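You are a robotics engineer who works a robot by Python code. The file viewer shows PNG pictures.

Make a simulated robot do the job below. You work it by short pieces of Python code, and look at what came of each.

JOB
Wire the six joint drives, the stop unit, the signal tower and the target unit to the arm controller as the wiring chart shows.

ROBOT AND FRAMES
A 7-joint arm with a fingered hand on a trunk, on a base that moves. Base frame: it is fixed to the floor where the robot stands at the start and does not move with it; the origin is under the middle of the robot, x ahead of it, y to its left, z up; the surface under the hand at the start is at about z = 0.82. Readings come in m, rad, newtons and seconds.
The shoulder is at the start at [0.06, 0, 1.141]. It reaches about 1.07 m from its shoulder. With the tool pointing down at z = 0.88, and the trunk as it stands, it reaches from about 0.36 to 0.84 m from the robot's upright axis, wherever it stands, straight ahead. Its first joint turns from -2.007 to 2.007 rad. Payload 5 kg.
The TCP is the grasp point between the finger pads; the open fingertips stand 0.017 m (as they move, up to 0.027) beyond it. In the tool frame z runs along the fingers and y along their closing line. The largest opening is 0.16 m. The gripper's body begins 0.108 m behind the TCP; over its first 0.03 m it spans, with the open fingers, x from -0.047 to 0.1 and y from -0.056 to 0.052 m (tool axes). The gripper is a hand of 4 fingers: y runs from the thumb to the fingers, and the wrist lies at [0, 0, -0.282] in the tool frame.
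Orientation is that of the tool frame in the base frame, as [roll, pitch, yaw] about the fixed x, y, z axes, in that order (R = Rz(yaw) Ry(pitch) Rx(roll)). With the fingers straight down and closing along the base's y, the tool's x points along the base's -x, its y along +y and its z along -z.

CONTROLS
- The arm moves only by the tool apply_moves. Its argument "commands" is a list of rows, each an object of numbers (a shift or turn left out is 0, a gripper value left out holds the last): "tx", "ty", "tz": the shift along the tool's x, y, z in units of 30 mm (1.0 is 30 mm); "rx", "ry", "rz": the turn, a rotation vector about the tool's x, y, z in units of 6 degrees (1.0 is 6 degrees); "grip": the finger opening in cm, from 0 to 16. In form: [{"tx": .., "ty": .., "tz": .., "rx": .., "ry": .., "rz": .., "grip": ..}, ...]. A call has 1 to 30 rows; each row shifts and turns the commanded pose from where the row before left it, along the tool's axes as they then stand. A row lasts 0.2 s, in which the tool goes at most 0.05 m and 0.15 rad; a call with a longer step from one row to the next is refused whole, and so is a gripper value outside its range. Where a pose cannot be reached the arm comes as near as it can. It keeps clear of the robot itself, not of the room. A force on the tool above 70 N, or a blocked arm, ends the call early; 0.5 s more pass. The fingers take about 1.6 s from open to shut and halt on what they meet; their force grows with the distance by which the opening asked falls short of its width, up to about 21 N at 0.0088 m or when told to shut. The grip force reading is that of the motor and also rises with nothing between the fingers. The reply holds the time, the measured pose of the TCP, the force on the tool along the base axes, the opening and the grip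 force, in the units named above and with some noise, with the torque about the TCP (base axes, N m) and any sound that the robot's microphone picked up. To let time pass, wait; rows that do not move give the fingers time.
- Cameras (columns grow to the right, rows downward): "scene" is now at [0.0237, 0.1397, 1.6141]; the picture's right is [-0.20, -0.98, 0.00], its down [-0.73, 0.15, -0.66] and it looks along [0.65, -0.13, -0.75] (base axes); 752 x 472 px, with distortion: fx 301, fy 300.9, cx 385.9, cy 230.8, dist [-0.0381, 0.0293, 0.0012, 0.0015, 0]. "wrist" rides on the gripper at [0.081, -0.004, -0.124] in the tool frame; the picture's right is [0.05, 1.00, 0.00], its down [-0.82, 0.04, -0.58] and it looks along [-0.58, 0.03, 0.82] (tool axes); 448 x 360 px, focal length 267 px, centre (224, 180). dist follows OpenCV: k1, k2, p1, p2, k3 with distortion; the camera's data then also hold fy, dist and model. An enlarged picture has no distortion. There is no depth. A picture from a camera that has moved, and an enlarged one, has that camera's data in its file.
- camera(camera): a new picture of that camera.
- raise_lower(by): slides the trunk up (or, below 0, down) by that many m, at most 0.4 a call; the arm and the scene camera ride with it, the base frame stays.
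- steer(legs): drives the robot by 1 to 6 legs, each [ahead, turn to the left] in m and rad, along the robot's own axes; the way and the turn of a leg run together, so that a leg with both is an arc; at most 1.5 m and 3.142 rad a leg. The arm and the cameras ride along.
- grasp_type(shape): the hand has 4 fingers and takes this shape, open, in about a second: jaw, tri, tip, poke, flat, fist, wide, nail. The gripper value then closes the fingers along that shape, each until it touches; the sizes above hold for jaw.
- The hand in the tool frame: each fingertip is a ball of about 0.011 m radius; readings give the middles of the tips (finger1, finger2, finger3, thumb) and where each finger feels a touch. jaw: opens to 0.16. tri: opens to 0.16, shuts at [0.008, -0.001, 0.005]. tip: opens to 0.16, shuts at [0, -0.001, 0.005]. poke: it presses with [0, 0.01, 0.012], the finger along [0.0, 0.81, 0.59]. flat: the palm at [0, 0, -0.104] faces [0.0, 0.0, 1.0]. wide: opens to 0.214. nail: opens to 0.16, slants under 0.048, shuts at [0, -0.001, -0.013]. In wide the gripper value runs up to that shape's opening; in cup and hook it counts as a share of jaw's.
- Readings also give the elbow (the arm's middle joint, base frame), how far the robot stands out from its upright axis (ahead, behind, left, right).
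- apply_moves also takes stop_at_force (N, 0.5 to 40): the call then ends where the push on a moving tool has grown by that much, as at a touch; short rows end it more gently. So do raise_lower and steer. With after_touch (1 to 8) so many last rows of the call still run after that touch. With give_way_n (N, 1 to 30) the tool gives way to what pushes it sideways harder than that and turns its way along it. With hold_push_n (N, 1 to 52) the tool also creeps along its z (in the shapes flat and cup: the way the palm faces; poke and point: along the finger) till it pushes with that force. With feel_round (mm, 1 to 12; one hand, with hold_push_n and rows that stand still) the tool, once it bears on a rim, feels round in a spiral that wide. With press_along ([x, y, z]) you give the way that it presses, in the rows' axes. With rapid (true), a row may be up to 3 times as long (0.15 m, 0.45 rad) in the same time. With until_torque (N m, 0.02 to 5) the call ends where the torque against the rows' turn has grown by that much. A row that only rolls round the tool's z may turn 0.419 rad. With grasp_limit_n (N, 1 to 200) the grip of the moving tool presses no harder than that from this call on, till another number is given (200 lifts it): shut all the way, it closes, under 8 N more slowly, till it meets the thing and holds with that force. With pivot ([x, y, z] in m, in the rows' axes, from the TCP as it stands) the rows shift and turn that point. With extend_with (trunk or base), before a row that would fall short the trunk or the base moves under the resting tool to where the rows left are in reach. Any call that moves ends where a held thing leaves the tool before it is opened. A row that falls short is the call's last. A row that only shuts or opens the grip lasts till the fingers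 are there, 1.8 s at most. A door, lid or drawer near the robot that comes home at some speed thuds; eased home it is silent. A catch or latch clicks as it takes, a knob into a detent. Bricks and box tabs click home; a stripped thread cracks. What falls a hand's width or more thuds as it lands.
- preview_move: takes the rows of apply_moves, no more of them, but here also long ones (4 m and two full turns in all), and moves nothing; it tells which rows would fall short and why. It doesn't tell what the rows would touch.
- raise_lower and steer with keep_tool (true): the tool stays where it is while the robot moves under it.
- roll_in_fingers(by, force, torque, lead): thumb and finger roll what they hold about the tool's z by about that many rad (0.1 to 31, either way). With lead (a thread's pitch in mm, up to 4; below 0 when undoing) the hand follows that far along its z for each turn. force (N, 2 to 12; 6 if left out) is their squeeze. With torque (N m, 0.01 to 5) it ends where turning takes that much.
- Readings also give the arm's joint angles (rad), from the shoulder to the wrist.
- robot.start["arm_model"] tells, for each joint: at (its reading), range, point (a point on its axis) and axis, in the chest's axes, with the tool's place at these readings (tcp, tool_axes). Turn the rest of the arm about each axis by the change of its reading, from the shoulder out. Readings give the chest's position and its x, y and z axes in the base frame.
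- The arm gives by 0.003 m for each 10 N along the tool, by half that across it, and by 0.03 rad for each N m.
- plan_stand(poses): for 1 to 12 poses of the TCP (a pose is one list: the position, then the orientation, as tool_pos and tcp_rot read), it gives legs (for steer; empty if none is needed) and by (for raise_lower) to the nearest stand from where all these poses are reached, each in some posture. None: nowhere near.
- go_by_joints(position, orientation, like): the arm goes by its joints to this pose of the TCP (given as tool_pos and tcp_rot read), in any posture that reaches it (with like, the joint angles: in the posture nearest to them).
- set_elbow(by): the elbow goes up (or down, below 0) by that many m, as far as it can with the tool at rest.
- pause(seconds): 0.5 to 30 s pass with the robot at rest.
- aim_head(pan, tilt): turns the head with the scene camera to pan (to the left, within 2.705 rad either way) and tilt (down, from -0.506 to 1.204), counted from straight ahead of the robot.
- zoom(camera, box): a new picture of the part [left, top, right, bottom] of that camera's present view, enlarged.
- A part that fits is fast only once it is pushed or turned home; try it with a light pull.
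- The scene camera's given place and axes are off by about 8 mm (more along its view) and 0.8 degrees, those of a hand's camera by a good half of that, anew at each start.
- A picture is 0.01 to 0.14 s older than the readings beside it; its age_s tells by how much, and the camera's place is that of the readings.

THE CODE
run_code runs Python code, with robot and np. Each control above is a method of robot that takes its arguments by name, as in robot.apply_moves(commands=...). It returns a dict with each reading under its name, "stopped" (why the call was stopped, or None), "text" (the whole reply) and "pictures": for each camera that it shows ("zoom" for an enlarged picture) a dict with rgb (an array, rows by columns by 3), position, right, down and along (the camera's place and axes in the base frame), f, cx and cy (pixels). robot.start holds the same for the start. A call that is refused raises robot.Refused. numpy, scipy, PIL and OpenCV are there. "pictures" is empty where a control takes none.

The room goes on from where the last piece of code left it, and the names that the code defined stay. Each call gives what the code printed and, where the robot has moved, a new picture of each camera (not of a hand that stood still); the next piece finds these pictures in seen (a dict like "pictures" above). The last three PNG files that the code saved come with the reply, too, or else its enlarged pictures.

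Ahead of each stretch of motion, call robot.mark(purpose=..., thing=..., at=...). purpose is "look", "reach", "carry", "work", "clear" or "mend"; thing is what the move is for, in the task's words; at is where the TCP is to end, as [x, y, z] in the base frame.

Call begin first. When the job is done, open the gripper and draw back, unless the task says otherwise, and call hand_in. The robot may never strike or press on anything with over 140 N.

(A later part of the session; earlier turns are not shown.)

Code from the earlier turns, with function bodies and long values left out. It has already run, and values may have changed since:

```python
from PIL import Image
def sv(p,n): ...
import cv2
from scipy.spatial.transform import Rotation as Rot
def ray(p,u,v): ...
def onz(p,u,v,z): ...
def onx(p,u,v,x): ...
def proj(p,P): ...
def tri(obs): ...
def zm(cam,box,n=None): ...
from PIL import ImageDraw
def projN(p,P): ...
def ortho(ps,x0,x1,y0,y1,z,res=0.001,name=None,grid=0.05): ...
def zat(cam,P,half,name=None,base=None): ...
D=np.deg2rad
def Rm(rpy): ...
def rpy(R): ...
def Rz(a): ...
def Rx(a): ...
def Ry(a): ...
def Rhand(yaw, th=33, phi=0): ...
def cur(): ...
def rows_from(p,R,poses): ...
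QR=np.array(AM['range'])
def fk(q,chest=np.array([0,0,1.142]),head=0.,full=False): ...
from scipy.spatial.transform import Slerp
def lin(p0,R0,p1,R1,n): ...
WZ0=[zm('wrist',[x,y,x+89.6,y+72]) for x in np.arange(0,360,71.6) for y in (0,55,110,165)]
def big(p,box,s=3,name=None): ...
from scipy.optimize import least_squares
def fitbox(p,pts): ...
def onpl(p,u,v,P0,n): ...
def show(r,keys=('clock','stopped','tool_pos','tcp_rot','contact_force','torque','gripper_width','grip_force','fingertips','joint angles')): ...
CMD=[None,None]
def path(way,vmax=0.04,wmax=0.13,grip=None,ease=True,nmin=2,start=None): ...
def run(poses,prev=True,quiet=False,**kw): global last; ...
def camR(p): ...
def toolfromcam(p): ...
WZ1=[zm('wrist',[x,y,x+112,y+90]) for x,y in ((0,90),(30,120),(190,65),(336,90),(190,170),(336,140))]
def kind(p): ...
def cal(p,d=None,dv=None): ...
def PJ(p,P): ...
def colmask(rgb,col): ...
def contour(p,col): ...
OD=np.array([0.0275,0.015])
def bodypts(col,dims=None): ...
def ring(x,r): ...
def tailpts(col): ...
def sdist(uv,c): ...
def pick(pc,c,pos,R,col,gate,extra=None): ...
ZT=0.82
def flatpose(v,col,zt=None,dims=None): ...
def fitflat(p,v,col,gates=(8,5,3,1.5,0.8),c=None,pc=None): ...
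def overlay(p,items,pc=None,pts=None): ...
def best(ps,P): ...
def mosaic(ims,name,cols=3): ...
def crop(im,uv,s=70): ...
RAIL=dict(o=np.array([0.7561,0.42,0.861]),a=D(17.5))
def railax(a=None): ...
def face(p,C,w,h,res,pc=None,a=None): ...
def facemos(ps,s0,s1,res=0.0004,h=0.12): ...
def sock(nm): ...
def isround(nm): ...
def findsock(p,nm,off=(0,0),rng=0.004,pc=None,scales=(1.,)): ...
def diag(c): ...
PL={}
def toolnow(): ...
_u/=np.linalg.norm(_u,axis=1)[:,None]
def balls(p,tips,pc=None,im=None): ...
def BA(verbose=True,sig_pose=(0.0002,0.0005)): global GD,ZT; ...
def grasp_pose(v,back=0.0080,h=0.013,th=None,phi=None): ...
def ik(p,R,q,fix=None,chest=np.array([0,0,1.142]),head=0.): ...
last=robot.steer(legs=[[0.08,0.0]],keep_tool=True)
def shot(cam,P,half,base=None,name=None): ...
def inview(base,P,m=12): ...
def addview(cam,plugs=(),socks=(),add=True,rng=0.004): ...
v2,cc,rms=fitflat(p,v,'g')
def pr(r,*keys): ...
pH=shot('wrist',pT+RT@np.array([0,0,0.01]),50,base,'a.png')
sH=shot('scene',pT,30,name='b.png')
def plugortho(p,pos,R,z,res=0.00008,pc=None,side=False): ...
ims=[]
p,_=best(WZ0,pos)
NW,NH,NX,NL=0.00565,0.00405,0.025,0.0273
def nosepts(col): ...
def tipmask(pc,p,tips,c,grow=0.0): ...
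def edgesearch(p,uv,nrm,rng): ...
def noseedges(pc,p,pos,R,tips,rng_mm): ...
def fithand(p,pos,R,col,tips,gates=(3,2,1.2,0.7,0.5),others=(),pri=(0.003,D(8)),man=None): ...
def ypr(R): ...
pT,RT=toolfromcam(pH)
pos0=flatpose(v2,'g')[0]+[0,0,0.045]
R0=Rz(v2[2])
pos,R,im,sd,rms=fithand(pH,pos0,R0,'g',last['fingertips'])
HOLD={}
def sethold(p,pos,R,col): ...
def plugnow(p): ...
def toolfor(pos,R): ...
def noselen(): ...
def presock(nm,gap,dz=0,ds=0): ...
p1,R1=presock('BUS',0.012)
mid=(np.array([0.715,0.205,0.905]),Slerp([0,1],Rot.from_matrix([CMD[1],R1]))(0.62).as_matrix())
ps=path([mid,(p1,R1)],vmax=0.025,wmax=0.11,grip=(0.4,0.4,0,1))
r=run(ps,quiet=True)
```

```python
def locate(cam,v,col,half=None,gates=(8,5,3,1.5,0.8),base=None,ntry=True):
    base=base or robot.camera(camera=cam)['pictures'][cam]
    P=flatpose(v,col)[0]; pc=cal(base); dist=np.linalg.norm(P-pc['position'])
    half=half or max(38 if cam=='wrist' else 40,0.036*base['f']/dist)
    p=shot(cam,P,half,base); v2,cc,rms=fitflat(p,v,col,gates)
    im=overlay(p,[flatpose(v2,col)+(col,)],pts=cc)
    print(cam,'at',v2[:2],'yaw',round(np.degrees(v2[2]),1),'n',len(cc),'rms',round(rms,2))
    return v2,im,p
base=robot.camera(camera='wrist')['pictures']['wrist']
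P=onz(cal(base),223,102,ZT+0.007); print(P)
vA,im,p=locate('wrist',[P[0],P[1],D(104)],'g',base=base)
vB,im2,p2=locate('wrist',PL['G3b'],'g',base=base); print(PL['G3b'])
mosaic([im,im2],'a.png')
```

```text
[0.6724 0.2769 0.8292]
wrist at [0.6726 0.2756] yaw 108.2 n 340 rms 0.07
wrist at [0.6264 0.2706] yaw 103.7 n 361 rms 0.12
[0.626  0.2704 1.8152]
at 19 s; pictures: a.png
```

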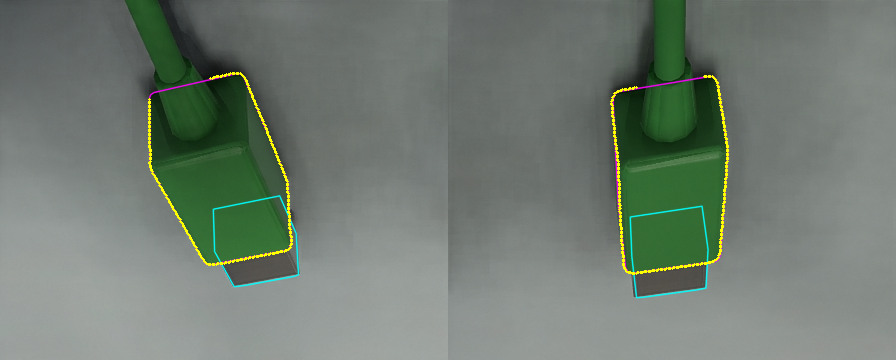

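```python
TH,PHI,PSI=37,3,6.5
TIPM=np.array([0,-0.0005,0.0047])
def grasp_pose(v,back=0.0082,h=0.0125,th=None,phi=None,psi=None):
    R=Rhand(np.degrees(v[2])+(PSI if psi is None else psi),TH if th is None else th,PHI if phi is None else phi); d=np.array([np.cos(v[2]),np.sin(v[2]),0])
    return np.array([v[0],v[1],ZT+h])-back*d-R@TIPM,R
qn=np.array(last['joint angles'])
for nm,v in (('A',vA),('B',vB)):
    pg,Rg=grasp_pose(v)
    for ch in ([0.08,0,1.142],[0.08,0,1.08],[0.11,0,1.142],[0.13,0,1.142],[0.15,0,1.142]):
        print(nm,ch,[ik(pg,Rg,qn,(2,q3),np.array(ch))[0][6].round(2) for q3 in (1.3,1.45,1.6,1.75)])
pg,Rg=grasp_pose(vA); print(robot.plan_stand(poses=[list(map(float,pg))+rpy(Rg)])['text'])
print(robot.preview_move(commands=rows_from(*CMD,path([(pg,Rg)],vmax=0.015)))['text'])
```

```text
A [0.08, 0, 1.142] [np.float64(-3.3), np.float64(-3.25), np.float64(-3.24), np.float64(-3.27)]
A [0.08, 0, 1.08] [np.float64(-3.31), np.float64(-3.25), np.float64(-3.22), np.float64(-3.23)]
A [0.11, 0, 1.142] [np.float64(-3.22), np.float64(-3.17), np.float64(-3.17), np.float64(-3.2)]
A [0.13, 0, 1.142] [np.float64(-3.17), np.float64(-3.12), np.float64(-3.12), np.float64(-3.16)]
A [0.15, 0, 1.142] [np.float64(-3.12), np.float64(-3.07), np.float64(-3.07), np.float64(-3.12)]
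B [0.08, 0, 1.142] [np.float64(-3.07), np.float64(-3.02), np.float64(-3.02), np.float64(-3.07)]
B [0.08, 0, 1.08] [np.float64(-3.11), np.float64(-3.03), np.float64(-2.99), np.float64(-3.01)]
B [0.11, 0, 1.142] [np.float64(-3.0), np.float64(-2.95), np.float64(-2.96), np.float64(-3.02)]
B [0.13, 0, 1.142] [np.float64(-2.95), np.float64(-2.9), np.float64(-2.92), np.float64(-2.99)]
B [0.15, 0, 1.142] [np.float64(-2.9), np.float64(-2.85), np.float64(-2.88), np.float64(-2.96)]
legs: []
by: 0.0
would fall short: row 4, 5, 6 (row 4: joint 7 at its end (1 is at the shoulder); short by 0.004 m and 0.035 rad; another posture of the arm reaches the last pose; with extend_with the robot looks for a place from which the rows are in reach)
fingertips at the last pose, as now bent (base frame): [[0.584, 0.187, 0.831], [0.668, 0.264, 0.835], [0.563, 0.231, 0.868], [0.686, 0.272, 0.835]]
at 19 s; pictures: scene, wrist
```

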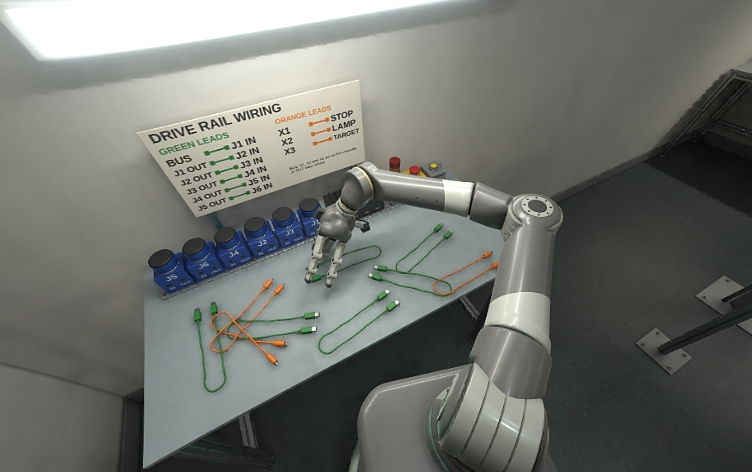

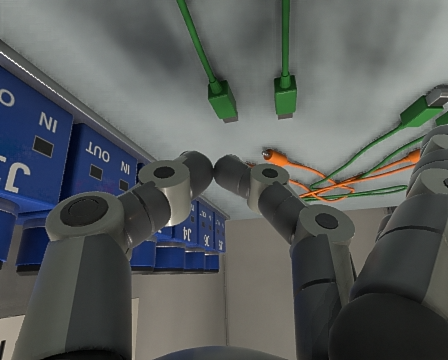

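```python
CH=np.array([0.0797,0.0005,1.141])
rs=np.random.RandomState(1)
def sols(p,R,q3s=(-1.2,-0.6,0,0.6,1.2,1.55),ch=None):
    out=[]
    for q3 in q3s:
        for sgn in (1,-1):
            for tr in range(6):
                q=np.array([-np.arctan2(p[1],p[0])+0.4*q3,0.8,q3,1.5,rs.uniform(-3,3),sgn*1.4,rs.uniform(-3,3)])
                s,pts=ik(p,R,q,(2,q3),CH if ch is None else ch)
                if s is None: continue
                s=(s+np.pi)%(2*np.pi)-np.pi
                if s[5]*sgn>0 and s[3]>0 and s[1]>-0.3: out.append((sgn,s,pts[3],bool(((s>QR[:,0])&(s<QR[:,1])).all()))); break
    return out
tests={'G3a':grasp_pose(vA),'G3b':grasp_pose(vB),'G5a':grasp_pose(PL['G5a']),'G2lo':grasp_pose(PL['G2lo']),'O2a':grasp_pose([0.41,0.39,D(-140)]),'O3':grasp_pose([0.6,-0.29,D(-70)]),'BUS':(sock('BUS')-[0.04,0.012,-0.01],Rhand(24,37,3)),'J5':(sock('J5IN')-[0.04,0.012,-0.01],Rhand(24,37,3)),'TG':(sock('TARGET')-[0.04,0.012,-0.01],Rhand(24,37,3))}
for k,(p,R) in tests.items():
    print(k)
    S=sols(p,R)
    for sgn in (1,-1): print('   ',sgn,' '.join('[q3 %.1f q5 %.1f q6 %.1f q7 %.2f ez %.2f %s]'%(s[2],s[4],s[5],s[6],e[2],'ok' if ok else 'X') for g,s,e,ok in S if g==sgn))
```

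```text
G3a
    1 [q3 -1.2 q5 0.9 q6 2.3 q7 1.35 ez 1.19 ok] [q3 -0.6 q5 0.7 q6 1.6 q7 1.73 ez 1.30 ok] [q3 0.0 q5 0.3 q6 1.3 q7 2.07 ez 1.33 ok] [q3 0.6 q5 -0.2 q6 1.1 q7 2.50 ez 1.30 ok] [q3 1.2 q5 -1.0 q6 1.3 q7 2.94 ez 1.19 ok] [q3 1.5 q5 -1.6 q6 1.6 q7 3.04 ez 1.08 X]
    -1 [q3 -1.2 q5 -0.7 q6 -2.3 q7 -0.18 ez 1.19 ok] [q3 -0.6 q5 -1.5 q6 -1.6 q7 -0.44 ez 1.30 ok] [q3 0.0 q5 -2.1 q6 -1.3 q7 -0.35 ez 1.33 ok] [q3 0.6 q5 -2.7 q6 -1.1 q7 -0.04 ez 1.30 ok] [q3 1.2 q5 2.8 q6 -1.3 q7 0.50 ez 1.19 ok] [q3 1.5 q5 2.5 q6 -1.6 q7 0.82 ez 1.08 ok]
G3b
    1 [q3 -1.2 q5 0.9 q6 2.2 q7 1.32 ez 1.20 ok] [q3 -0.6 q5 0.8 q6 1.5 q7 1.72 ez 1.34 ok] [q3 0.0 q5 0.5 q6 1.1 q7 2.06 ez 1.37 ok] [q3 0.6 q5 -0.0 q6 0.9 q7 2.54 ez 1.34 ok] [q3 1.2 q5 -1.0 q6 1.1 q7 -3.14 ez 1.20 X] [q3 1.5 q5 -1.6 q6 1.5 q7 -3.02 ez 1.07 X]
    -1 [q3 -1.2 q5 -0.7 q6 -2.2 q7 -0.26 ez 1.20 ok] [q3 -0.6 q5 -1.5 q6 -1.5 q7 -0.55 ez 1.34 ok] [q3 0.0 q5 -2.0 q6 -1.1 q7 -0.47 ez 1.37 ok] [q3 0.6 q5 -2.7 q6 -0.9 q7 -0.12 ez 1.34 ok] [q3 1.2 q5 2.7 q6 -1.1 q7 0.58 ez 1.21 ok] [q3 1.5 q5 2.4 q6 -1.5 q7 0.97 ez 1.07 ok]
G5a
    1 [q3 -1.2 q5 1.1 q6 2.1 q7 1.34 ez 1.23 ok] [q3 -0.6 q5 1.0 q6 1.3 q7 1.70 ez 1.39 ok] [q3 0.0 q5 0.8 q6 0.9 q7 1.98 ez 1.41 ok] [q3 0.6 q5 0.3 q6 0.6 q7 2.51 ez 1.39 ok] [q3 1.2 q5 -1.1 q6 0.7 q7 -2.67 ez 1.23 ok] [q3 1.5 q5 -1.8 q6 1.4 q7 -2.60 ez 1.02 ok]
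    -1 [q3 -1.2 q5 -0.6 q6 -2.1 q7 -0.35 ez 1.23 ok] [q3 -0.6 q5 -1.4 q6 -1.3 q7 -0.72 ez 1.39 ok] [q3 0.0 q5 -1.8 q6 -0.9 q7 -0.70 ez 1.41 ok] [q3 0.6 q5 -2.5 q6 -0.6 q7 -0.34 ez 1.39 ok] [q3 1.2 q5 2.4 q6 -0.7 q7 0.86 ez 1.23 ok] [q3 1.5 q5 2.1 q6 -1.4 q7 1.34 ez 1.02 ok]
G2lo
    1 [q3 -1.2 q5 0.3 q6 1.5 q7 -0.12 ez 1.21 ok] [q3 -0.6 q5 -0.3 q6 1.3 q7 0.48 ez 1.34 ok] [q3 0.0 q5 -0.8 q6 1.4 q7 0.85 ez 1.37 ok] [q3 0.6 q5 -1.4 q6 1.6 q7 1.04 ez 1.34 ok] [q3 1.2 q5 -2.2 q6 2.3 q7 0.91 ez 1.21 ok]
    -1 [q3 -1.2 q5 -2.0 q6 -1.5 q7 -2.38 ez 1.21 ok] [q3 -0.6 q5 -2.7 q6 -1.3 q7 -1.96 ez 1.34 ok] [q3 0.0 q5 3.1 q6 -1.4 q7 -1.53 ez 1.37 X] [q3 0.6 q5 2.8 q6 -1.6 q7 -1.12 ez 1.34 ok] [q3 1.2 q5 2.7 q6 -2.3 q7 -0.54 ez 1.21 ok]
O2a
    1 [q3 -1.2 q5 0.2 q6 2.2 q7 0.25 ez 1.18 ok] [q3 -0.6 q5 -0.1 q6 1.8 q7 0.77 ez 1.28 ok] [q3 0.0 q5 -0.5 q6 1.7 q7 1.14 ez 1.31 ok] [q3 0.6 q5 -1.0 q6 1.8 q7 1.43 ez 1.28 ok] [q3 1.2 q5 -1.7 q6 2.2 q7 1.54 ez 1.18 ok] [q3 1.5 q5 -2.4 q6 2.7 q7 1.32 ez 1.09 ok]
    -1 [q3 -1.2 q5 -1.4 q6 -2.2 q7 -1.29 ez 1.18 ok] [q3 -0.6 q5 -2.1 q6 -1.8 q7 -1.21 ez 1.28 ok] [q3 0.0 q5 -2.6 q6 -1.7 q7 -0.94 ez 1.31 ok] [q3 0.6 q5 -3.0 q6 -1.8 q7 -0.58 ez 1.28 X] [q3 1.2 q5 3.0 q6 -2.2 q7 -0.07 ez 1.18 X] [q3 1.5 q5 3.0 q6 -2.7 q7 0.42 ez 1.09 X]
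O3
    1 [q3 -1.2 q5 1.9 q6 0.7 q7 -2.56 ez 1.24 ok] [q3 -0.6 q5 -2.9 q6 0.3 q7 2.04 ez 1.41 ok] [q3 0.0 q5 -2.3 q6 0.5 q7 1.15 ez 1.43 ok] [q3 0.6 q5 -2.3 q6 0.9 q7 0.74 ez 1.41 ok] [q3 1.2 q5 -2.7 q6 1.6 q7 0.08 ez 1.24 ok] [q3 1.5 q5 2.8 q6 2.4 q7 -0.89 ez 0.97 ok]
    -1 [q3 -1.2 q5 -0.8 q6 -0.7 q7 0.93 ez 1.24 ok] [q3 -0.6 q5 0.4 q6 -0.3 q7 -0.96 ez 1.41 ok] [q3 0.0 q5 1.1 q6 -0.5 q7 -1.71 ez 1.43 ok] [q3 0.6 q5 1.3 q6 -0.9 q7 -1.93 ez 1.41 ok] [q3 1.2 q5 1.4 q6 -1.6 q7 -2.10 ez 1.24 ok] [q3 1.5 q5 1.4 q6 -2.4 q7 -2.25 ez 0.97 ok]
BUS
    1 [q3 -1.2 q5 1.7 q6 1.2 q7 2.80 ez 1.27 ok] [q3 -0.6 q5 1.7 q6 0.6 q7 2.67 ez 1.40 ok] [q3 0.0 q5 1.9 q6 0.3 q7 2.46 ez 1.42 ok] [q3 0.6 q5 -2.2 q6 0.1 q7 0.13 ez 1.40 ok] [q3 1.2 q5 -2.1 q6 0.7 q7 -0.71 ez 1.27 ok] [q3 1.5 q5 -2.4 q6 1.3 q7 -1.14 ez 1.10 ok]
    -1 [q3 -1.2 q5 -0.7 q6 -1.2 q7 0.32 ez 1.27 ok] [q3 -0.6 q5 -1.1 q6 -0.6 q7 -0.15 ez 1.40 ok] [q3 0.0 q5 -1.1 q6 -0.3 q7 -0.55 ez 1.42 ok] [q3 0.6 q5 1.0 q6 -0.1 q7 -2.94 ez 1.40 ok] [q3 1.2 q5 1.4 q6 -0.7 q7 2.81 ez 1.27 ok] [q3 1.5 q5 1.4 q6 -1.3 q7 2.70 ez 1.10 ok]
J5
    1 [q3 -1.2 q5 1.1 q6 0.7 q7 -1.74 ez 1.20 ok] [q3 -0.6 q5 0.2 q6 0.4 q7 -1.14 ez 1.29 ok] [q3 0.0 q5 -0.9 q6 0.5 q7 -0.43 ez 1.32 ok] [q3 0.6 q5 -1.7 q6 0.8 q7 -0.29 ez 1.29 ok] [q3 1.2 q5 -2.3 q6 1.3 q7 -0.47 ez 1.20 ok] [q3 1.5 q5 -2.7 q6 1.5 q7 -0.69 ez 1.12 ok]
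    -1 [q3 -1.2 q5 -1.7 q6 -0.8 q7 1.79 ez 1.20 ok] [q3 -0.6 q5 -2.7 q6 -0.4 q7 2.23 ez 1.29 ok] [q3 0.0 q5 2.5 q6 -0.5 q7 2.98 ez 1.32 ok] [q3 0.6 q5 1.9 q6 -0.8 q7 -2.98 ez 1.29 ok] [q3 1.2 q5 1.6 q6 -1.3 q7 -2.90 ez 1.20 ok] [q3 1.5 q5 1.4 q6 -1.5 q7 -2.92 ez 1.12 ok]
TG
    1 [q3 -1.2 q5 1.5 q6 1.6 q7 2.60 ez 1.20 ok] [q3 -0.6 q5 1.1 q6 1.2 q7 2.72 ez 1.28 ok] [q3 0.0 q5 0.6 q6 0.8 q7 2.98 ez 1.31 ok] [q3 0.6 q5 -0.1 q6 0.7 q7 -2.82 ez 1.28 ok] [q3 1.2 q5 -1.1 q6 0.8 q7 -2.33 ez 1.20 ok] [q3 1.5 q5 -1.6 q6 1.1 q7 -2.27 ez 1.12 ok]
    -1 [q3 -1.2 q5 -0.7 q6 -1.6 q7 0.41 ez 1.20 ok] [q3 -0.6 q5 -1.4 q6 -1.2 q7 0.21 ez 1.28 ok] [q3 0.0 q5 -2.1 q6 -0.8 q7 0.28 ez 1.31 ok] [q3 0.6 q5 -2.9 q6 -0.7 q7 0.67 ez 1.28 X] [q3 1.2 q5 2.5 q6 -0.8 q7 1.25 ez 1.20 ok] [q3 1.5 q5 2.1 q6 -1.1 q7 1.46 ez 1.12 ok]
at 19 s; pictures: none, as the robot has not moved
```

```python
CMD[0],CMD[1]=toolnow()
pg,Rg=grasp_pose(vB,th=38,psi=4.5)
ps=path([(pg+[0,0,0.02],Rg)],vmax=0.02,wmax=0.09,grip=(2.1,2.1,0,1))
print(robot.preview_move(commands=rows_from(*CMD,ps+[(pg,Rg)]))['text'])
robot.mark(purpose='mend',thing='green lead plug',at=[float(x) for x in pg])
r=run(ps)
pT,RT=toolnow(); print('cam-derived err',(pT-CMD[0])*1000,np.degrees(Rot.from_matrix(RT@CMD[1].T).as_rotvec()))
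vB2,im,p=locate('wrist',vB,'g',gates=(3,1.5,0.8)); Image.fromarray(im).save('a.png')
```

```text
every row is in reach
fingertips at the last pose, as now bent (base frame): [[0.529, 0.192, 0.83], [0.621, 0.259, 0.834], [0.513, 0.237, 0.866], [0.64, 0.265, 0.834]]
clock 21.1 | stopped None | tool_pos [0.6291, 0.2592, 0.8565] | tcp_rot [3.09, 0.662, -1.258] | contact_force [0.3, 0.5, 0.5] | torque [0.0, -0.01, -0.03] | gripper_width 0.0209 | grip_force 0.1 | fingertips [[0.0297, 0.1218, -0.0127], [-0.0001, 0.0207, 0.0066], [-0.0298, 0.1254, -0.0154], [-0.0001, -0.0229, 0.0043]] | joint angles [0.695, 1.611, 1.464, 1.724, -1.41, 1.311, -2.972]
err mm [ 0.0723 -0.5665 -1.8966] deg [-0.056  -0.0547 -0.3159]
cam-derived err [-0.546  -0.2184 -0.9266] [-0.0495 -0.1197 -0.3344]
wrist at [0.6263 0.269 ] yaw 104.9 n 280 rms 0.34
at 21 s; pictures: scene, wrist, a.png
```

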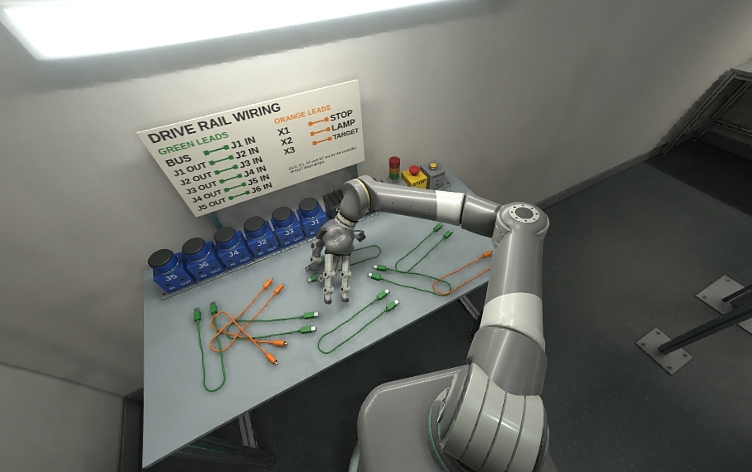

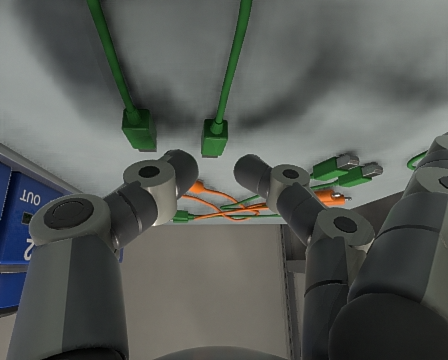

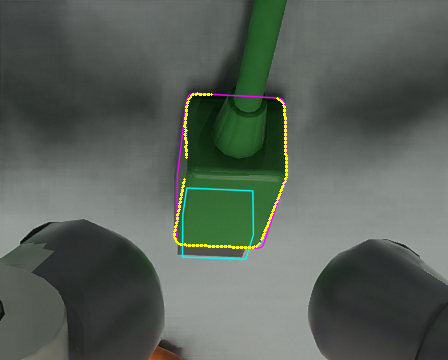

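```python
CMD[0],CMD[1]=toolnow()
pg,Rg=grasp_pose([0.6263,0.2702,vB[2]],th=38,psi=4.5,h=0.0120,back=0.0085)
ps=path([(pg+[0,0,0.003],Rg)],vmax=0.005,ease=False)+[(pg+[0,0,0.0015],Rg),(pg,Rg),(pg,Rg),(pg,Rg)]
r=run(ps,stop_at_force=9,quiet=True); pr(r)
pT,RT=toolnow(); print((pT-pg)*1000,(cur()[0]-pg)*1000)
for t in last['fingertips']: print(pT+RT@np.array(t)-[0,0,ZT])
base=robot.camera(camera='wrist')['pictures']['wrist']; p=shot('wrist',flatpose(vB,'g')[0],60,base)
Image.fromarray(cv2.resize(overlay(p,[flatpose(vB,'g')+('g',)]),None,fx=2,fy=2)).save('a.png')
shot('scene',flatpose(vB,'g')[0],30,name='b.png');
```

```text
clock: 23.2
tool_pos: [0.6293, 0.2591, 0.84]
tcp_rot: [3.101, 0.665, -1.24]
contact_force: [-1.1, -0.7, 1.8]
mean force: [0.65, 1.59, 8.74]
torque: [0.0, -0.05, -0.01]
gripper_width: 0.0212
grip_force: 0.1
shape: tip
fingertips: [[0.0297, 0.1218, -0.0127], [-0.0001, 0.0207, 0.0066], [-0.0298, 0.1254, -0.0154], [-0.0001, -0.0229, 0.0043]]
touch: [-, -, -, [0.0085, -0.0259, 0.019]]
joint angles: [0.693, 1.644, 1.452, 1.712, -1.435, 1.304, -2.995]
elbow: [0.4628, -0.214, 1.104]
joints allow a turn about the tool's z of: [6.283, 0.0]
trunk travel left (down, up): [-0.75, 0.24]
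robot x, y, heading: [0.0776, -0.0023, -0.001]
stands out: [0.674, 0.302, 0.345, 0.345]
chest position: [0.0788, 0.0002, 1.1407]
chest axes: [[1.0, 0.0, 0.0], [0.0, 1.0, 0.0], [0.0, 0.0, 1.0]]
head pan, tilt: [-0.201, 0.846]
stopped in row 8: the force on the tool changed by as much as was asked; the commanded pose now lies on the row's line, as far along as the tool got
clock: 23.2 | tool_pos: [0.6293, 0.2591, 0.84] | tcp_rot: [3.101, 0.665, -1.24] | contact_force: [-1.1, -0.7, 1.8] | mean force: [0.65, 1.59, 8.74] | torque: [0.0, -0.05, -0.01] | gripper_width: 0.0212 | grip_force: 0.1 | fingertips: [[0.0297, 0.1218, -0.0127], [-0.0001, 0.0207, 0.0066], [-0.0298, 0.1254, -0.0154], [-0.0001, -0.0229, 0.0043]] | touch: [-, -, -, [0.0085, -0.0259, 0.019]] | joint angles: [0.693, 1.644, 1.452, 1.712, -1.435, 1.304, -2.995] | stopped in row 8: the force on the tool changed by as much as was asked; the commanded pose now lies on the row's line, as far along as the tool got | 
[-0.5367  0.3666  3.8106] [ 0.3179 -0.0028  2.1034]
[0.5249 0.1878 0.015 ]
[0.6074 0.2561 0.0151]
[0.507  0.2293 0.054 ]
[0.6489 0.27   0.0155]
at 23 s; pictures: scene, wrist, a.png, b.png
```

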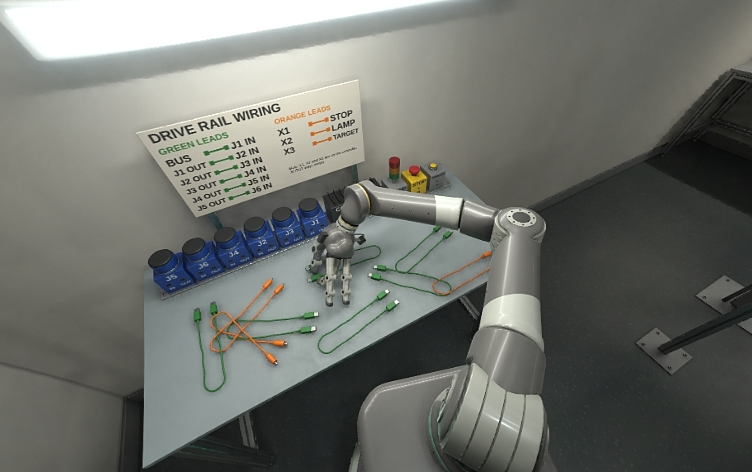

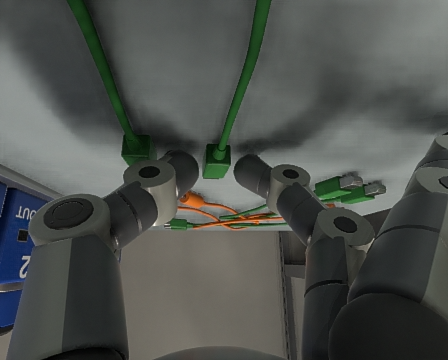

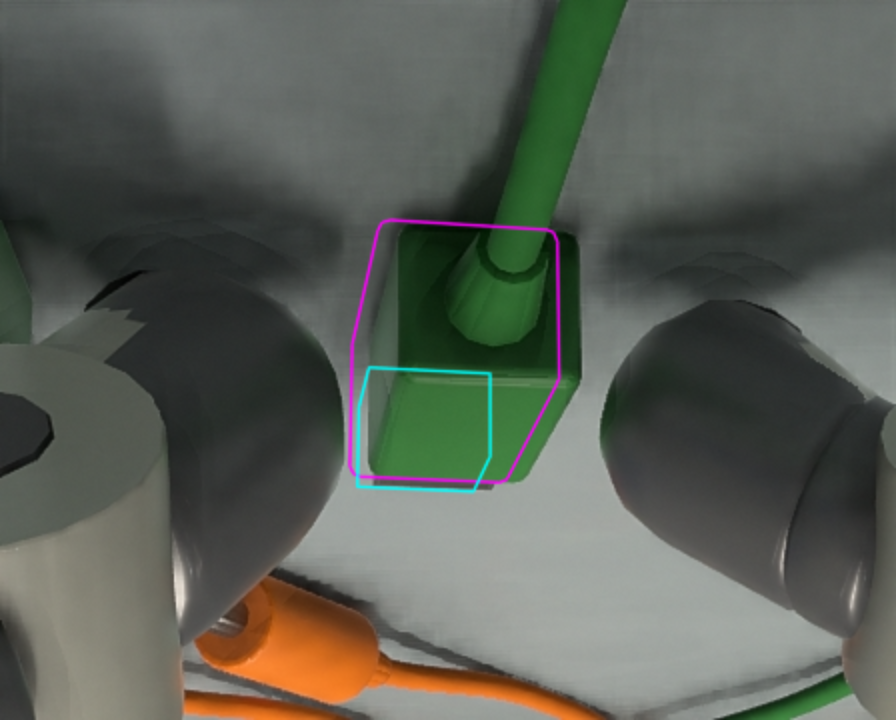

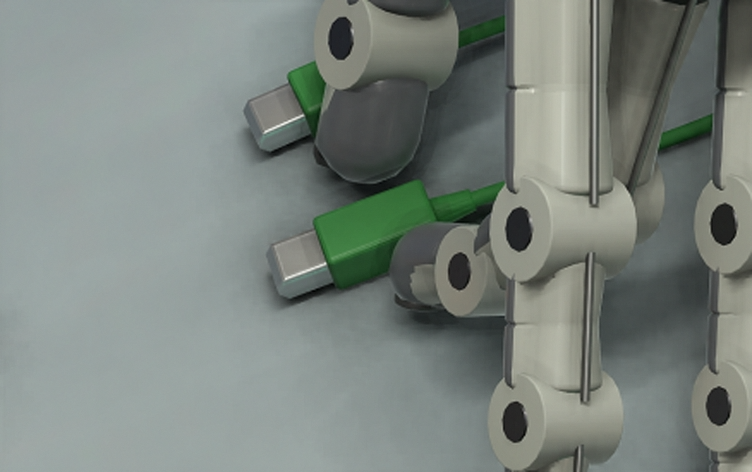

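```python
CMD[0],CMD[1]=toolnow()
pT,RT=CMD[0].copy(),CMD[1].copy()
piv=np.array([0.0085,-0.0259,0.019]); d=np.array([np.cos(vB[2]),np.sin(vB[2]),0])
R2=Rot.from_rotvec(-d*D(1.6)).as_matrix()@RT; p2=pT+RT@piv-R2@piv-[0,0,0.0006]
for t in last['fingertips']: print(p2+R2@np.array(t)-[0,0,ZT])
r=run([(p2,R2),(p2,R2),(p2,R2,0.4)],grasp_limit_n=12,quiet=True); pr(r)
r=run(path([(p2+[0,0,0.022],R2)],vmax=0.008),quiet=True); pr(r)
base=robot.camera(camera='wrist')['pictures']['wrist']; pT,RT=toolnow()
pH=shot('wrist',pT+RT@np.array([0,0,0.01]),45,base)
pos0=flatpose(vB,'g')[0]+[0,0,0.021]; R0=Rz(vB[2])
pos,R,im,sd,rms=fithand(pH,pos0,R0,'g',last['fingertips']); print(pos,pos0,ypr(R),np.degrees(vB[2]),sd[:3]*1000,np.degrees(sd[3:]),rms)
print('tips in plug frame',[(R.T@(pT+RT@np.array(t)-pos)*1000).round(1) for t in last['fingertips']])
Image.fromarray(cv2.resize(im,None,fx=2,fy=2)).save('a.png')
sH=shot('scene',pT,30); Image.fromarray(overlay(sH,[(pos,R,'g')])).save('b.png')
```

```text
[0.5245 0.1877 0.0105]
[0.607  0.256  0.0132]
[0.5056 0.2289 0.0492]
[0.6484 0.2698 0.0148]
clock: 25.1 | tool_pos: [0.6301, 0.258, 0.8392] | tcp_rot: [3.121, 0.658, -1.23] | contact_force: [-0.5, -0.6, 5.9] | mean force: [0.09, -0.04, 4.89] | torque: [-0.24, 0.32, 0.0] | gripper_width: 0.0105 | grip_force: 11.8 | fingertips: [[0.0309, 0.1147, -0.0065], [0.0003, 0.0146, 0.0055], [-0.0299, 0.1117, -0.004], [0.0, -0.0185, 0.0041]] | touch: [[0.0363, 0.1156, 0.0005], [0.0007, 0.0071, 0.0057], -, [0.0024, -0.0101, 0.008]] | joint angles: [0.698, 1.642, 1.45, 1.724, -1.445, 1.29, -2.986] | 
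clock: 26.4 | tool_pos: [0.631, 0.2596, 0.8599] | tcp_rot: [3.134, 0.661, -1.222] | contact_force: [-0.4, -0.7, -0.2] | torque: [-0.03, -0.01, -0.04] | gripper_width: 0.0116 | grip_force: 6.1 | fingertips: [[0.0305, 0.105, 0.0012], [0.0, 0.0159, 0.0061], [-0.03, 0.0959, 0.0034], [0.0, -0.0185, 0.0041]] | touch: [-, [0.0001, 0.0065, 0.006], -, [0.0006, -0.0073, 0.0051]] | joint angles: [0.705, 1.614, 1.473, 1.74, -1.426, 1.295, -2.978] | 
[0.6252 0.2696 0.8512] [0.6264 0.2706 0.85  ] [106.6373  -0.5701   3.7732] 103.71076387164058 [0.8416 0.1297 0.3373] [0.6217 0.3369 0.2664] 0.07657270106848166
tips in plug frame [array([-40.7, 102.4, -14.4]), array([-8.3, 16.2,  5.9]), array([ 8.5, 98.5, 21.8]), array([ -7.4, -18. ,   9.6])]
at 26 s; pictures: scene, wrist, a.png, b.png
```

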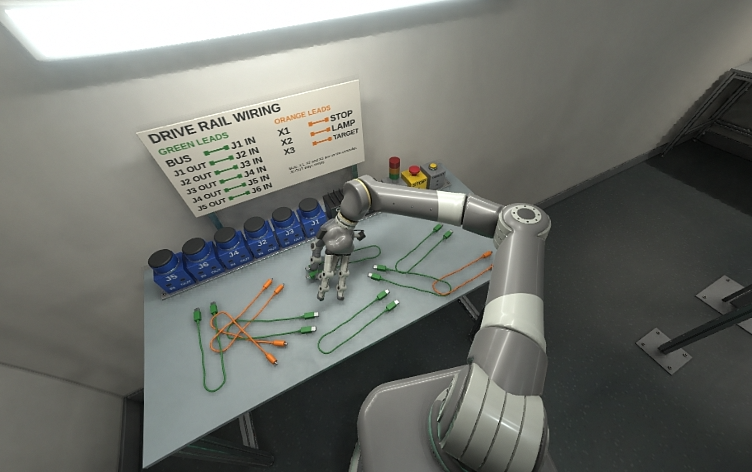

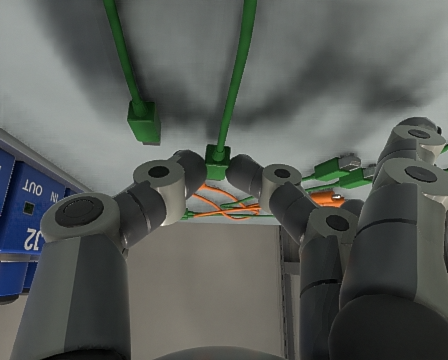

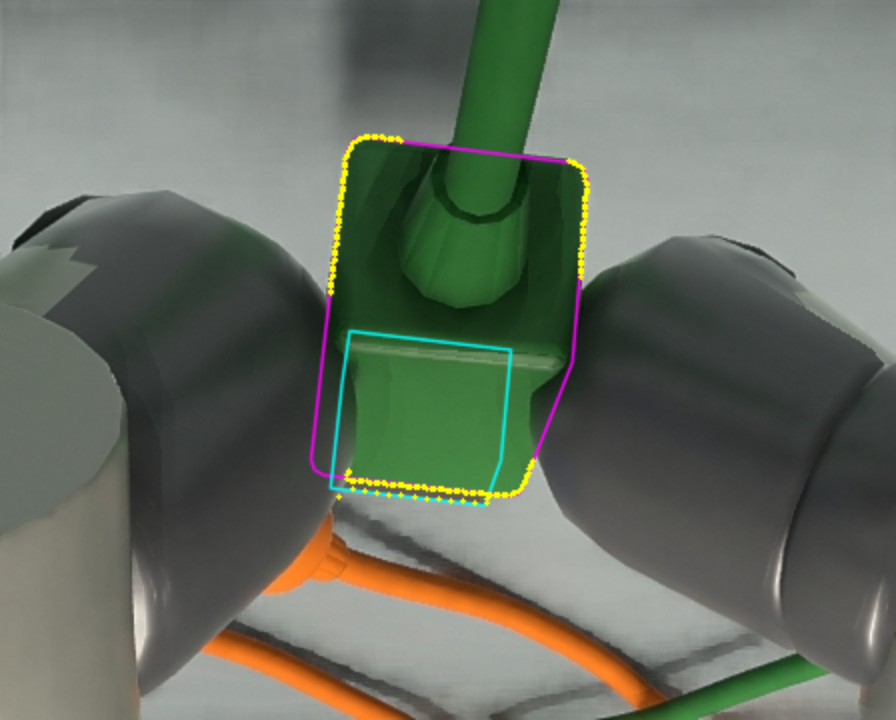

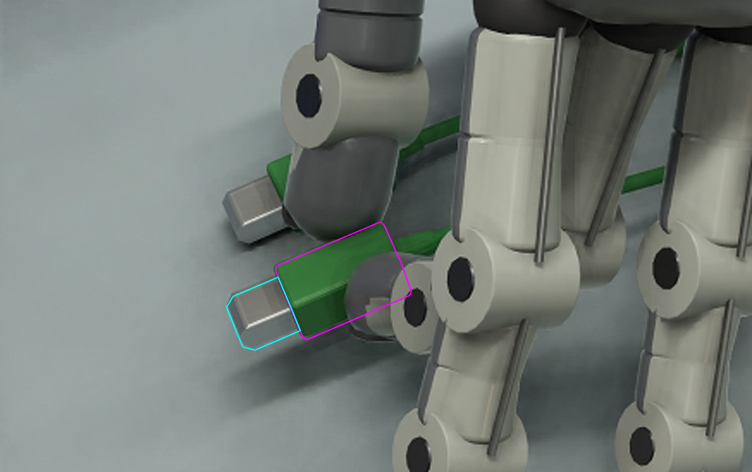

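```python
sethold(pH,pos,R,'g')
CMD[0],CMD[1]=toolnow()
p1,R1=presock('BUS',0.012); print(p1,rpy(R1))
sl=Slerp([0,1],Rot.from_matrix([CMD[1],R1]))
ps=path([(np.array([0.645,0.245,0.895]),sl(0.2).as_matrix()),(np.array([0.72,0.18,0.90]),sl(0.75).as_matrix()),(p1,R1)],vmax=0.025,wmax=0.11); print(len(ps))
robot.mark(purpose='carry',thing='green lead plug to BUS',at=[float(x) for x in p1])
r=run(ps,quiet=True); pr(r)
def inspect(nm,name='a.png',half=48,man=None,gates=(3,2,1.2,0.7,0.5)):
    base=robot.camera(camera='wrist')['pictures']['wrist']; pT,RT=toolfromcam(base); pos0,R0=plugnow(base); col=HOLD['col']
    pH=shot('wrist',(pos0+sock(nm))/2,half,base)
    pos,R,im,sd,rms=fithand(pH,pos0,R0,col,last['fingertips'],man=man,gates=gates)
    n,t=railax(); tip=pos+R[:,0]*noselen()
    print('moved in hand',(R0.T@(pos-pos0)*1000).round(1),np.degrees(Rot.from_matrix(R0.T@R).as_rotvec()).round(1),'rms',round(rms,2))
    print('ypr',(ypr(R)-[np.degrees(RAIL['a']),0,0]).round(1),'tip-sock n,t,z',(np.array([n,t,[0,0,1]])@(tip-sock(nm))*1000).round(2))
    print('tips in plug frame',[(R.T@(pT+RT@np.array(t)-pos)*1000).round(1) for t in last['fingertips']])
    pc=cal(pH); C=sock(nm)
    a=np.linspace(0,2*np.pi,25)
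    fr=[C+t*0.0038*np.cos(x)+[0,0,0.0038*np.sin(x)] for x in a] if isround(nm) else [C+t*sx*0.0069+[0,0,sz*0.00485] for sx,sz in((1,1),(1,-1),(-1,-1),(-1,1))]
    cv2.polylines(im,[((PJ(pc,np.array(fr))-0.5)*16).astype('i4')],True,(255,0,0),1,cv2.LINE_AA,4)
    mosaic([cv2.resize(im,None,fx=1.5,fy=1.5),cv2.resize(pH['rgb'],None,fx=1.5,fy=1.5)],name,2)
    return pH,pos,R
if not r['stopped']:
    pH,pos,R=inspect('BUS')
    ims=addview('wrist',[],['J1IN','J1OUT','BUS','X1','X2','X3'],add=False); mosaic(ims,'b.png',6)
```

```text
[0.7752 0.1558 0.8797] [-3.065575334768119, 0.6666765179321112, -2.7289544057948385]
17
clock: 30.3 | tool_pos: [0.777, 0.1555, 0.8758] | tcp_rot: [-3.066, 0.669, -2.729] | contact_force: [-0.5, -0.2, -0.6] | torque: [-0.02, -0.01, 0.0] | gripper_width: 0.0105 | grip_force: 5.2 | fingertips: [[0.0298, 0.1077, -0.0008], [0.0, 0.0159, 0.0061], [-0.0294, 0.0941, 0.0048], [0.0, -0.0185, 0.0041]] | touch: [-, [0.0008, 0.007, 0.0058], -, [0.0006, -0.0087, 0.0072]] | joint angles: [0.782, 1.489, 1.407, 2.014, -2.524, 1.223, -0.841] | 
moved in hand [-1.1  0.3  0.1] [ 1.  -0.3  0.6] rms 0.08
ypr [0.7 0.5 1. ] tip-sock n,t,z [-11.84  -2.    -1.72]
tips in plug frame [array([-39.5, 105. , -14.3]), array([-7. , 16.1,  5.6]), array([11.2, 96.6, 18.6]), array([ -6.4, -18.1,   9.8])]
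J1IN ds,dz 0.9 -1.4 q 0.85; J1OUT ds,dz 1.6 -3.2 q 0.19; BUS ds,dz 0.9 -0.8 q 0.32; X1 ds,dz -2.5 0.9 q 0.28; X2 ds,dz 1.1 -0.6 q 0.92; X3 ds,dz 1.1 -0.5 q 0.83;
at 30 s; pictures: scene, wrist, a.png, b.png
```

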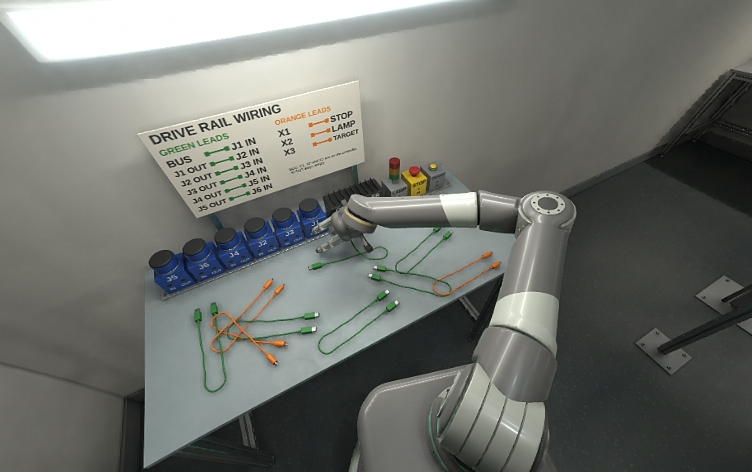

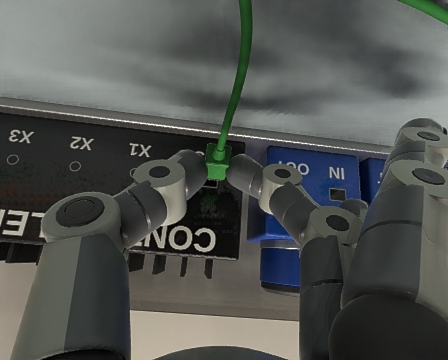

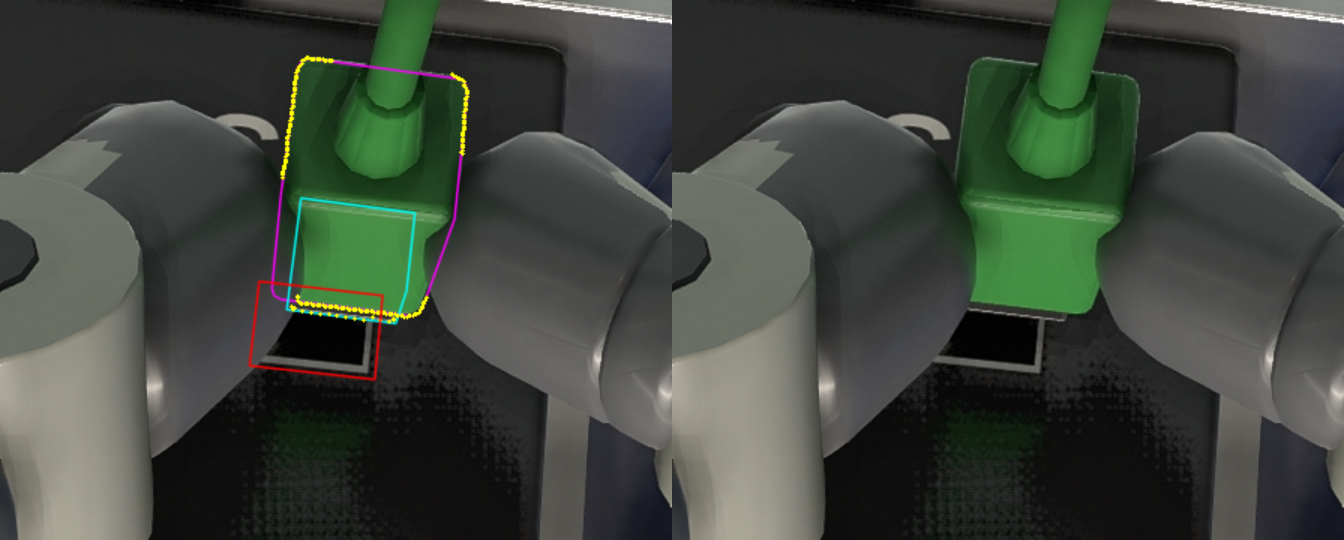

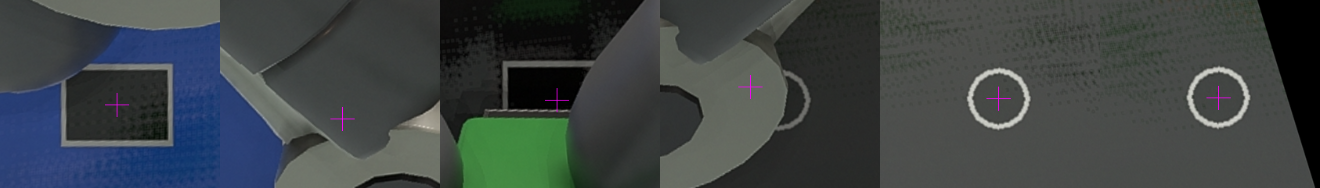

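```python
sethold(pH,pos,R,'g')
CMD[0],CMD[1]=toolnow()
def aim(nm,gap,ds=0,dz=0,yaw=0,pitch=0):
    n,t=railax(); R=Rz(RAIL['a']+D(yaw))@Ry(-D(pitch)); tip=sock(nm)-n*gap+t*ds+[0,0,dz]
    return toolfor(tip-R[:,0]*noselen(),R)
p1,R1=aim('BUS',0.003,0.001,-0.0009,yaw=2.5)
r=run(path([(p1,R1)],vmax=0.004,wmax=0.03),quiet=True); pr(r)
pH,pos,R=inspect('BUS')
ims=addview('wrist',[],['J1IN','X2','X3'],add=False)
```

```text
clock: 31.7 | tool_pos: [0.7864, 0.155, 0.8779] | tcp_rot: [-3.049, 0.658, -2.681] | contact_force: [-0.4, -0.5, 0.4] | torque: [0.02, -0.02, 0.0] | gripper_width: 0.0111 | grip_force: 5.0 | fingertips: [[0.0297, 0.1054, 0.0013], [0.0, 0.0159, 0.0061], [-0.0302, 0.0966, 0.0044], [0.0, -0.0185, 0.0041]] | touch: [-, [0.0015, 0.0071, 0.0058], -, [0.001, -0.0071, 0.0068]] | joint angles: [0.777, 1.482, 1.412, 1.981, -2.477, 1.199, -0.909] | 
moved in hand [ 0.2  0.2 -0.1] [ 0.  -0.1  0.8] rms 0.11
ypr [3.4 0.1 0.2] tip-sock n,t,z [-4.71  1.41  0.66]
tips in plug frame [array([-36.9, 103. , -15.7]), array([-7.1, 15.9,  5.7]), array([12.6, 98.7, 19.2]), array([ -7. , -18.3,   9.9])]
J1IN ds,dz 0.7 -0.3 q 0.87; X2 ds,dz 2.4 0.1 q 0.94;
at 32 s; pictures: scene, wrist, a.png
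```

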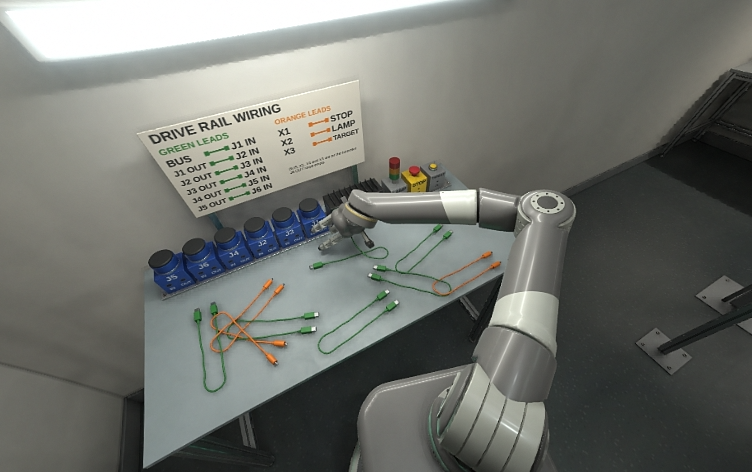

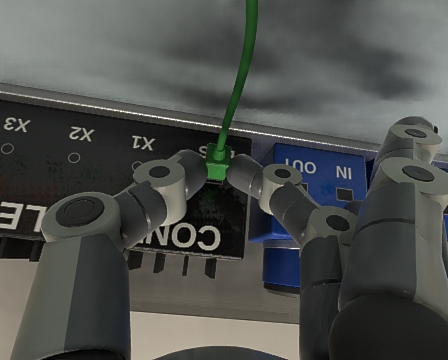

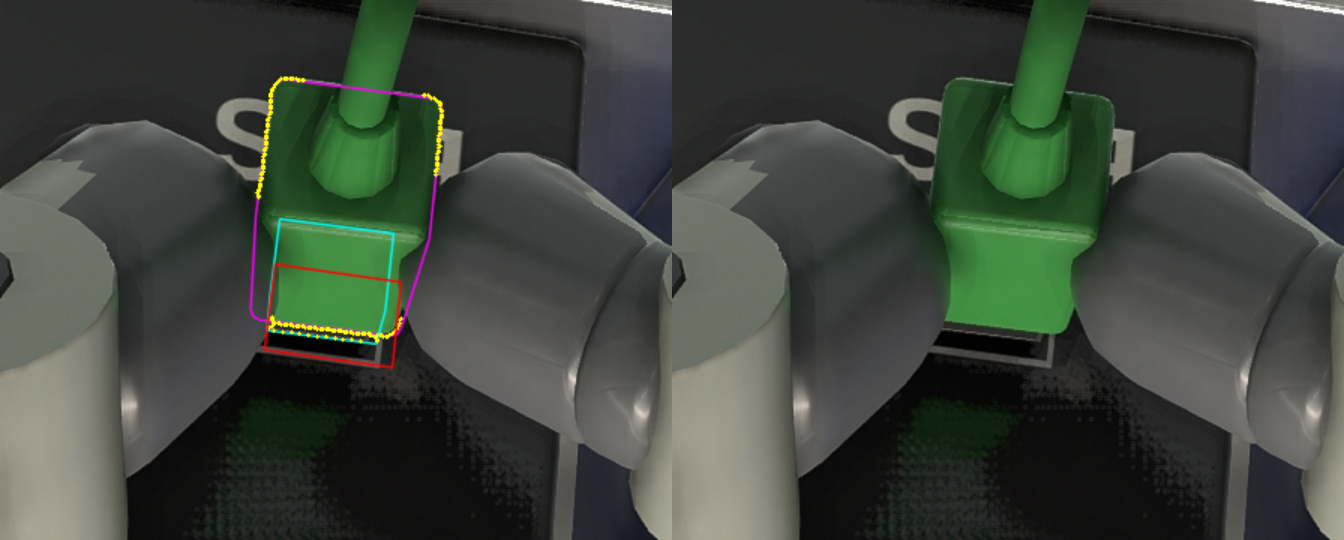

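```python
sethold(pH,pos,R,'g'); CMD[0],CMD[1]=toolnow(); n,t=railax(); pS=CMD[0].copy(); rS=cur()[0]
robot.mark(purpose='work',thing='green lead plug into BUS',at=[float(x) for x in pS+n*0.017])
ps=[(pS+n*0.002*k+[0,0,-0.0007]+t*0.0002,CMD[1]) for k in range(1,9)]
r=run(ps,stop_at_force=5,quiet=True); pr(r); print('went',np.array([n,t,[0,0,1]])@(cur()[0]-rS)*1000)
pH,pos,R=inspect('BUS')
ims=addview('wrist',[],['J1IN','X2','X3'],add=False)
```

```text
clock: 33.7
tool_pos: [0.7963, 0.1571, 0.8783]
tcp_rot: [-3.049, 0.658, -2.681]
contact_force: [-1.0, 0.7, 0.6]
torque: [0.02, 0.03, -0.03]
gripper_width: 0.011
grip_force: 12.1
shape: tip
fingertips: [[0.0303, 0.1085, -0.001], [0.0, 0.0152, 0.0056], [-0.0296, 0.0939, 0.0039], [0.0006, -0.0173, 0.0036]]
touch: [-, [0.0012, 0.0074, 0.0069], -, [0.0013, -0.0081, 0.0074]]
joint angles: [0.757, 1.48, 1.41, 1.946, -2.463, 1.187, -0.918]
elbow: [0.4475, -0.2357, 1.172]
joints allow a turn about the tool's z of: [1.571, -3.84]
trunk travel left (down, up): [-0.751, 0.239]
robot x, y, heading: [0.0777, -0.0023, -0.001]
stands out: [0.747, 0.302, 0.345, 0.345]
chest position: [0.0787, -0.0004, 1.1422]
chest axes: [[1.0, 0.0001, 0.0], [-0.0001, 1.0, 0.0], [0.0, 0.0, 1.0]]
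head pan, tilt: [-0.201, 0.846]
stopped in row 8: the force on the tool changed by as much as was asked; the commanded pose now lies on the row's line, as far along as the tool got
clock: 33.7 | tool_pos: [0.7963, 0.1571, 0.8783] | tcp_rot: [-3.049, 0.658, -2.681] | contact_force: [-1.0, 0.7, 0.6] | torque: [0.02, 0.03, -0.03] | gripper_width: 0.011 | grip_force: 12.1 | fingertips: [[0.0303, 0.1085, -0.001], [0.0, 0.0152, 0.0056], [-0.0296, 0.0939, 0.0039], [0.0006, -0.0173, 0.0036]] | touch: [-, [0.0012, 0.0074, 0.0069], -, [0.0013, -0.0081, 0.0074]] | joint angles: [0.757, 1.48, 1.41, 1.946, -2.463, 1.187, -0.918] | stopped in row 8: the force on the tool changed by as much as was asked; the commanded pose now lies on the row's line, as far along as the tool got | 
went [10.0757  0.9489  0.4   ]
moved in hand [-2.1 -0.9  2.3] [ 2.6 -6.4 -3. ] rms 0.18
ypr [0.3 6.4 3. ] tip-sock n,t,z [4.84 4.92 5.  ]
tips in plug frame [array([-44.2, 104.1, -17.1]), array([-5.7, 16. ,  3.7]), array([10.5, 98.2, 11.2]), array([ -4. , -16.1,   8.8])]
J1IN ds,dz 2.9 -1.1 q 0.86; X2 ds,dz 3.1 -0.5 q 0.92;
at 34 s; pictures: scene, wrist, a.png
```

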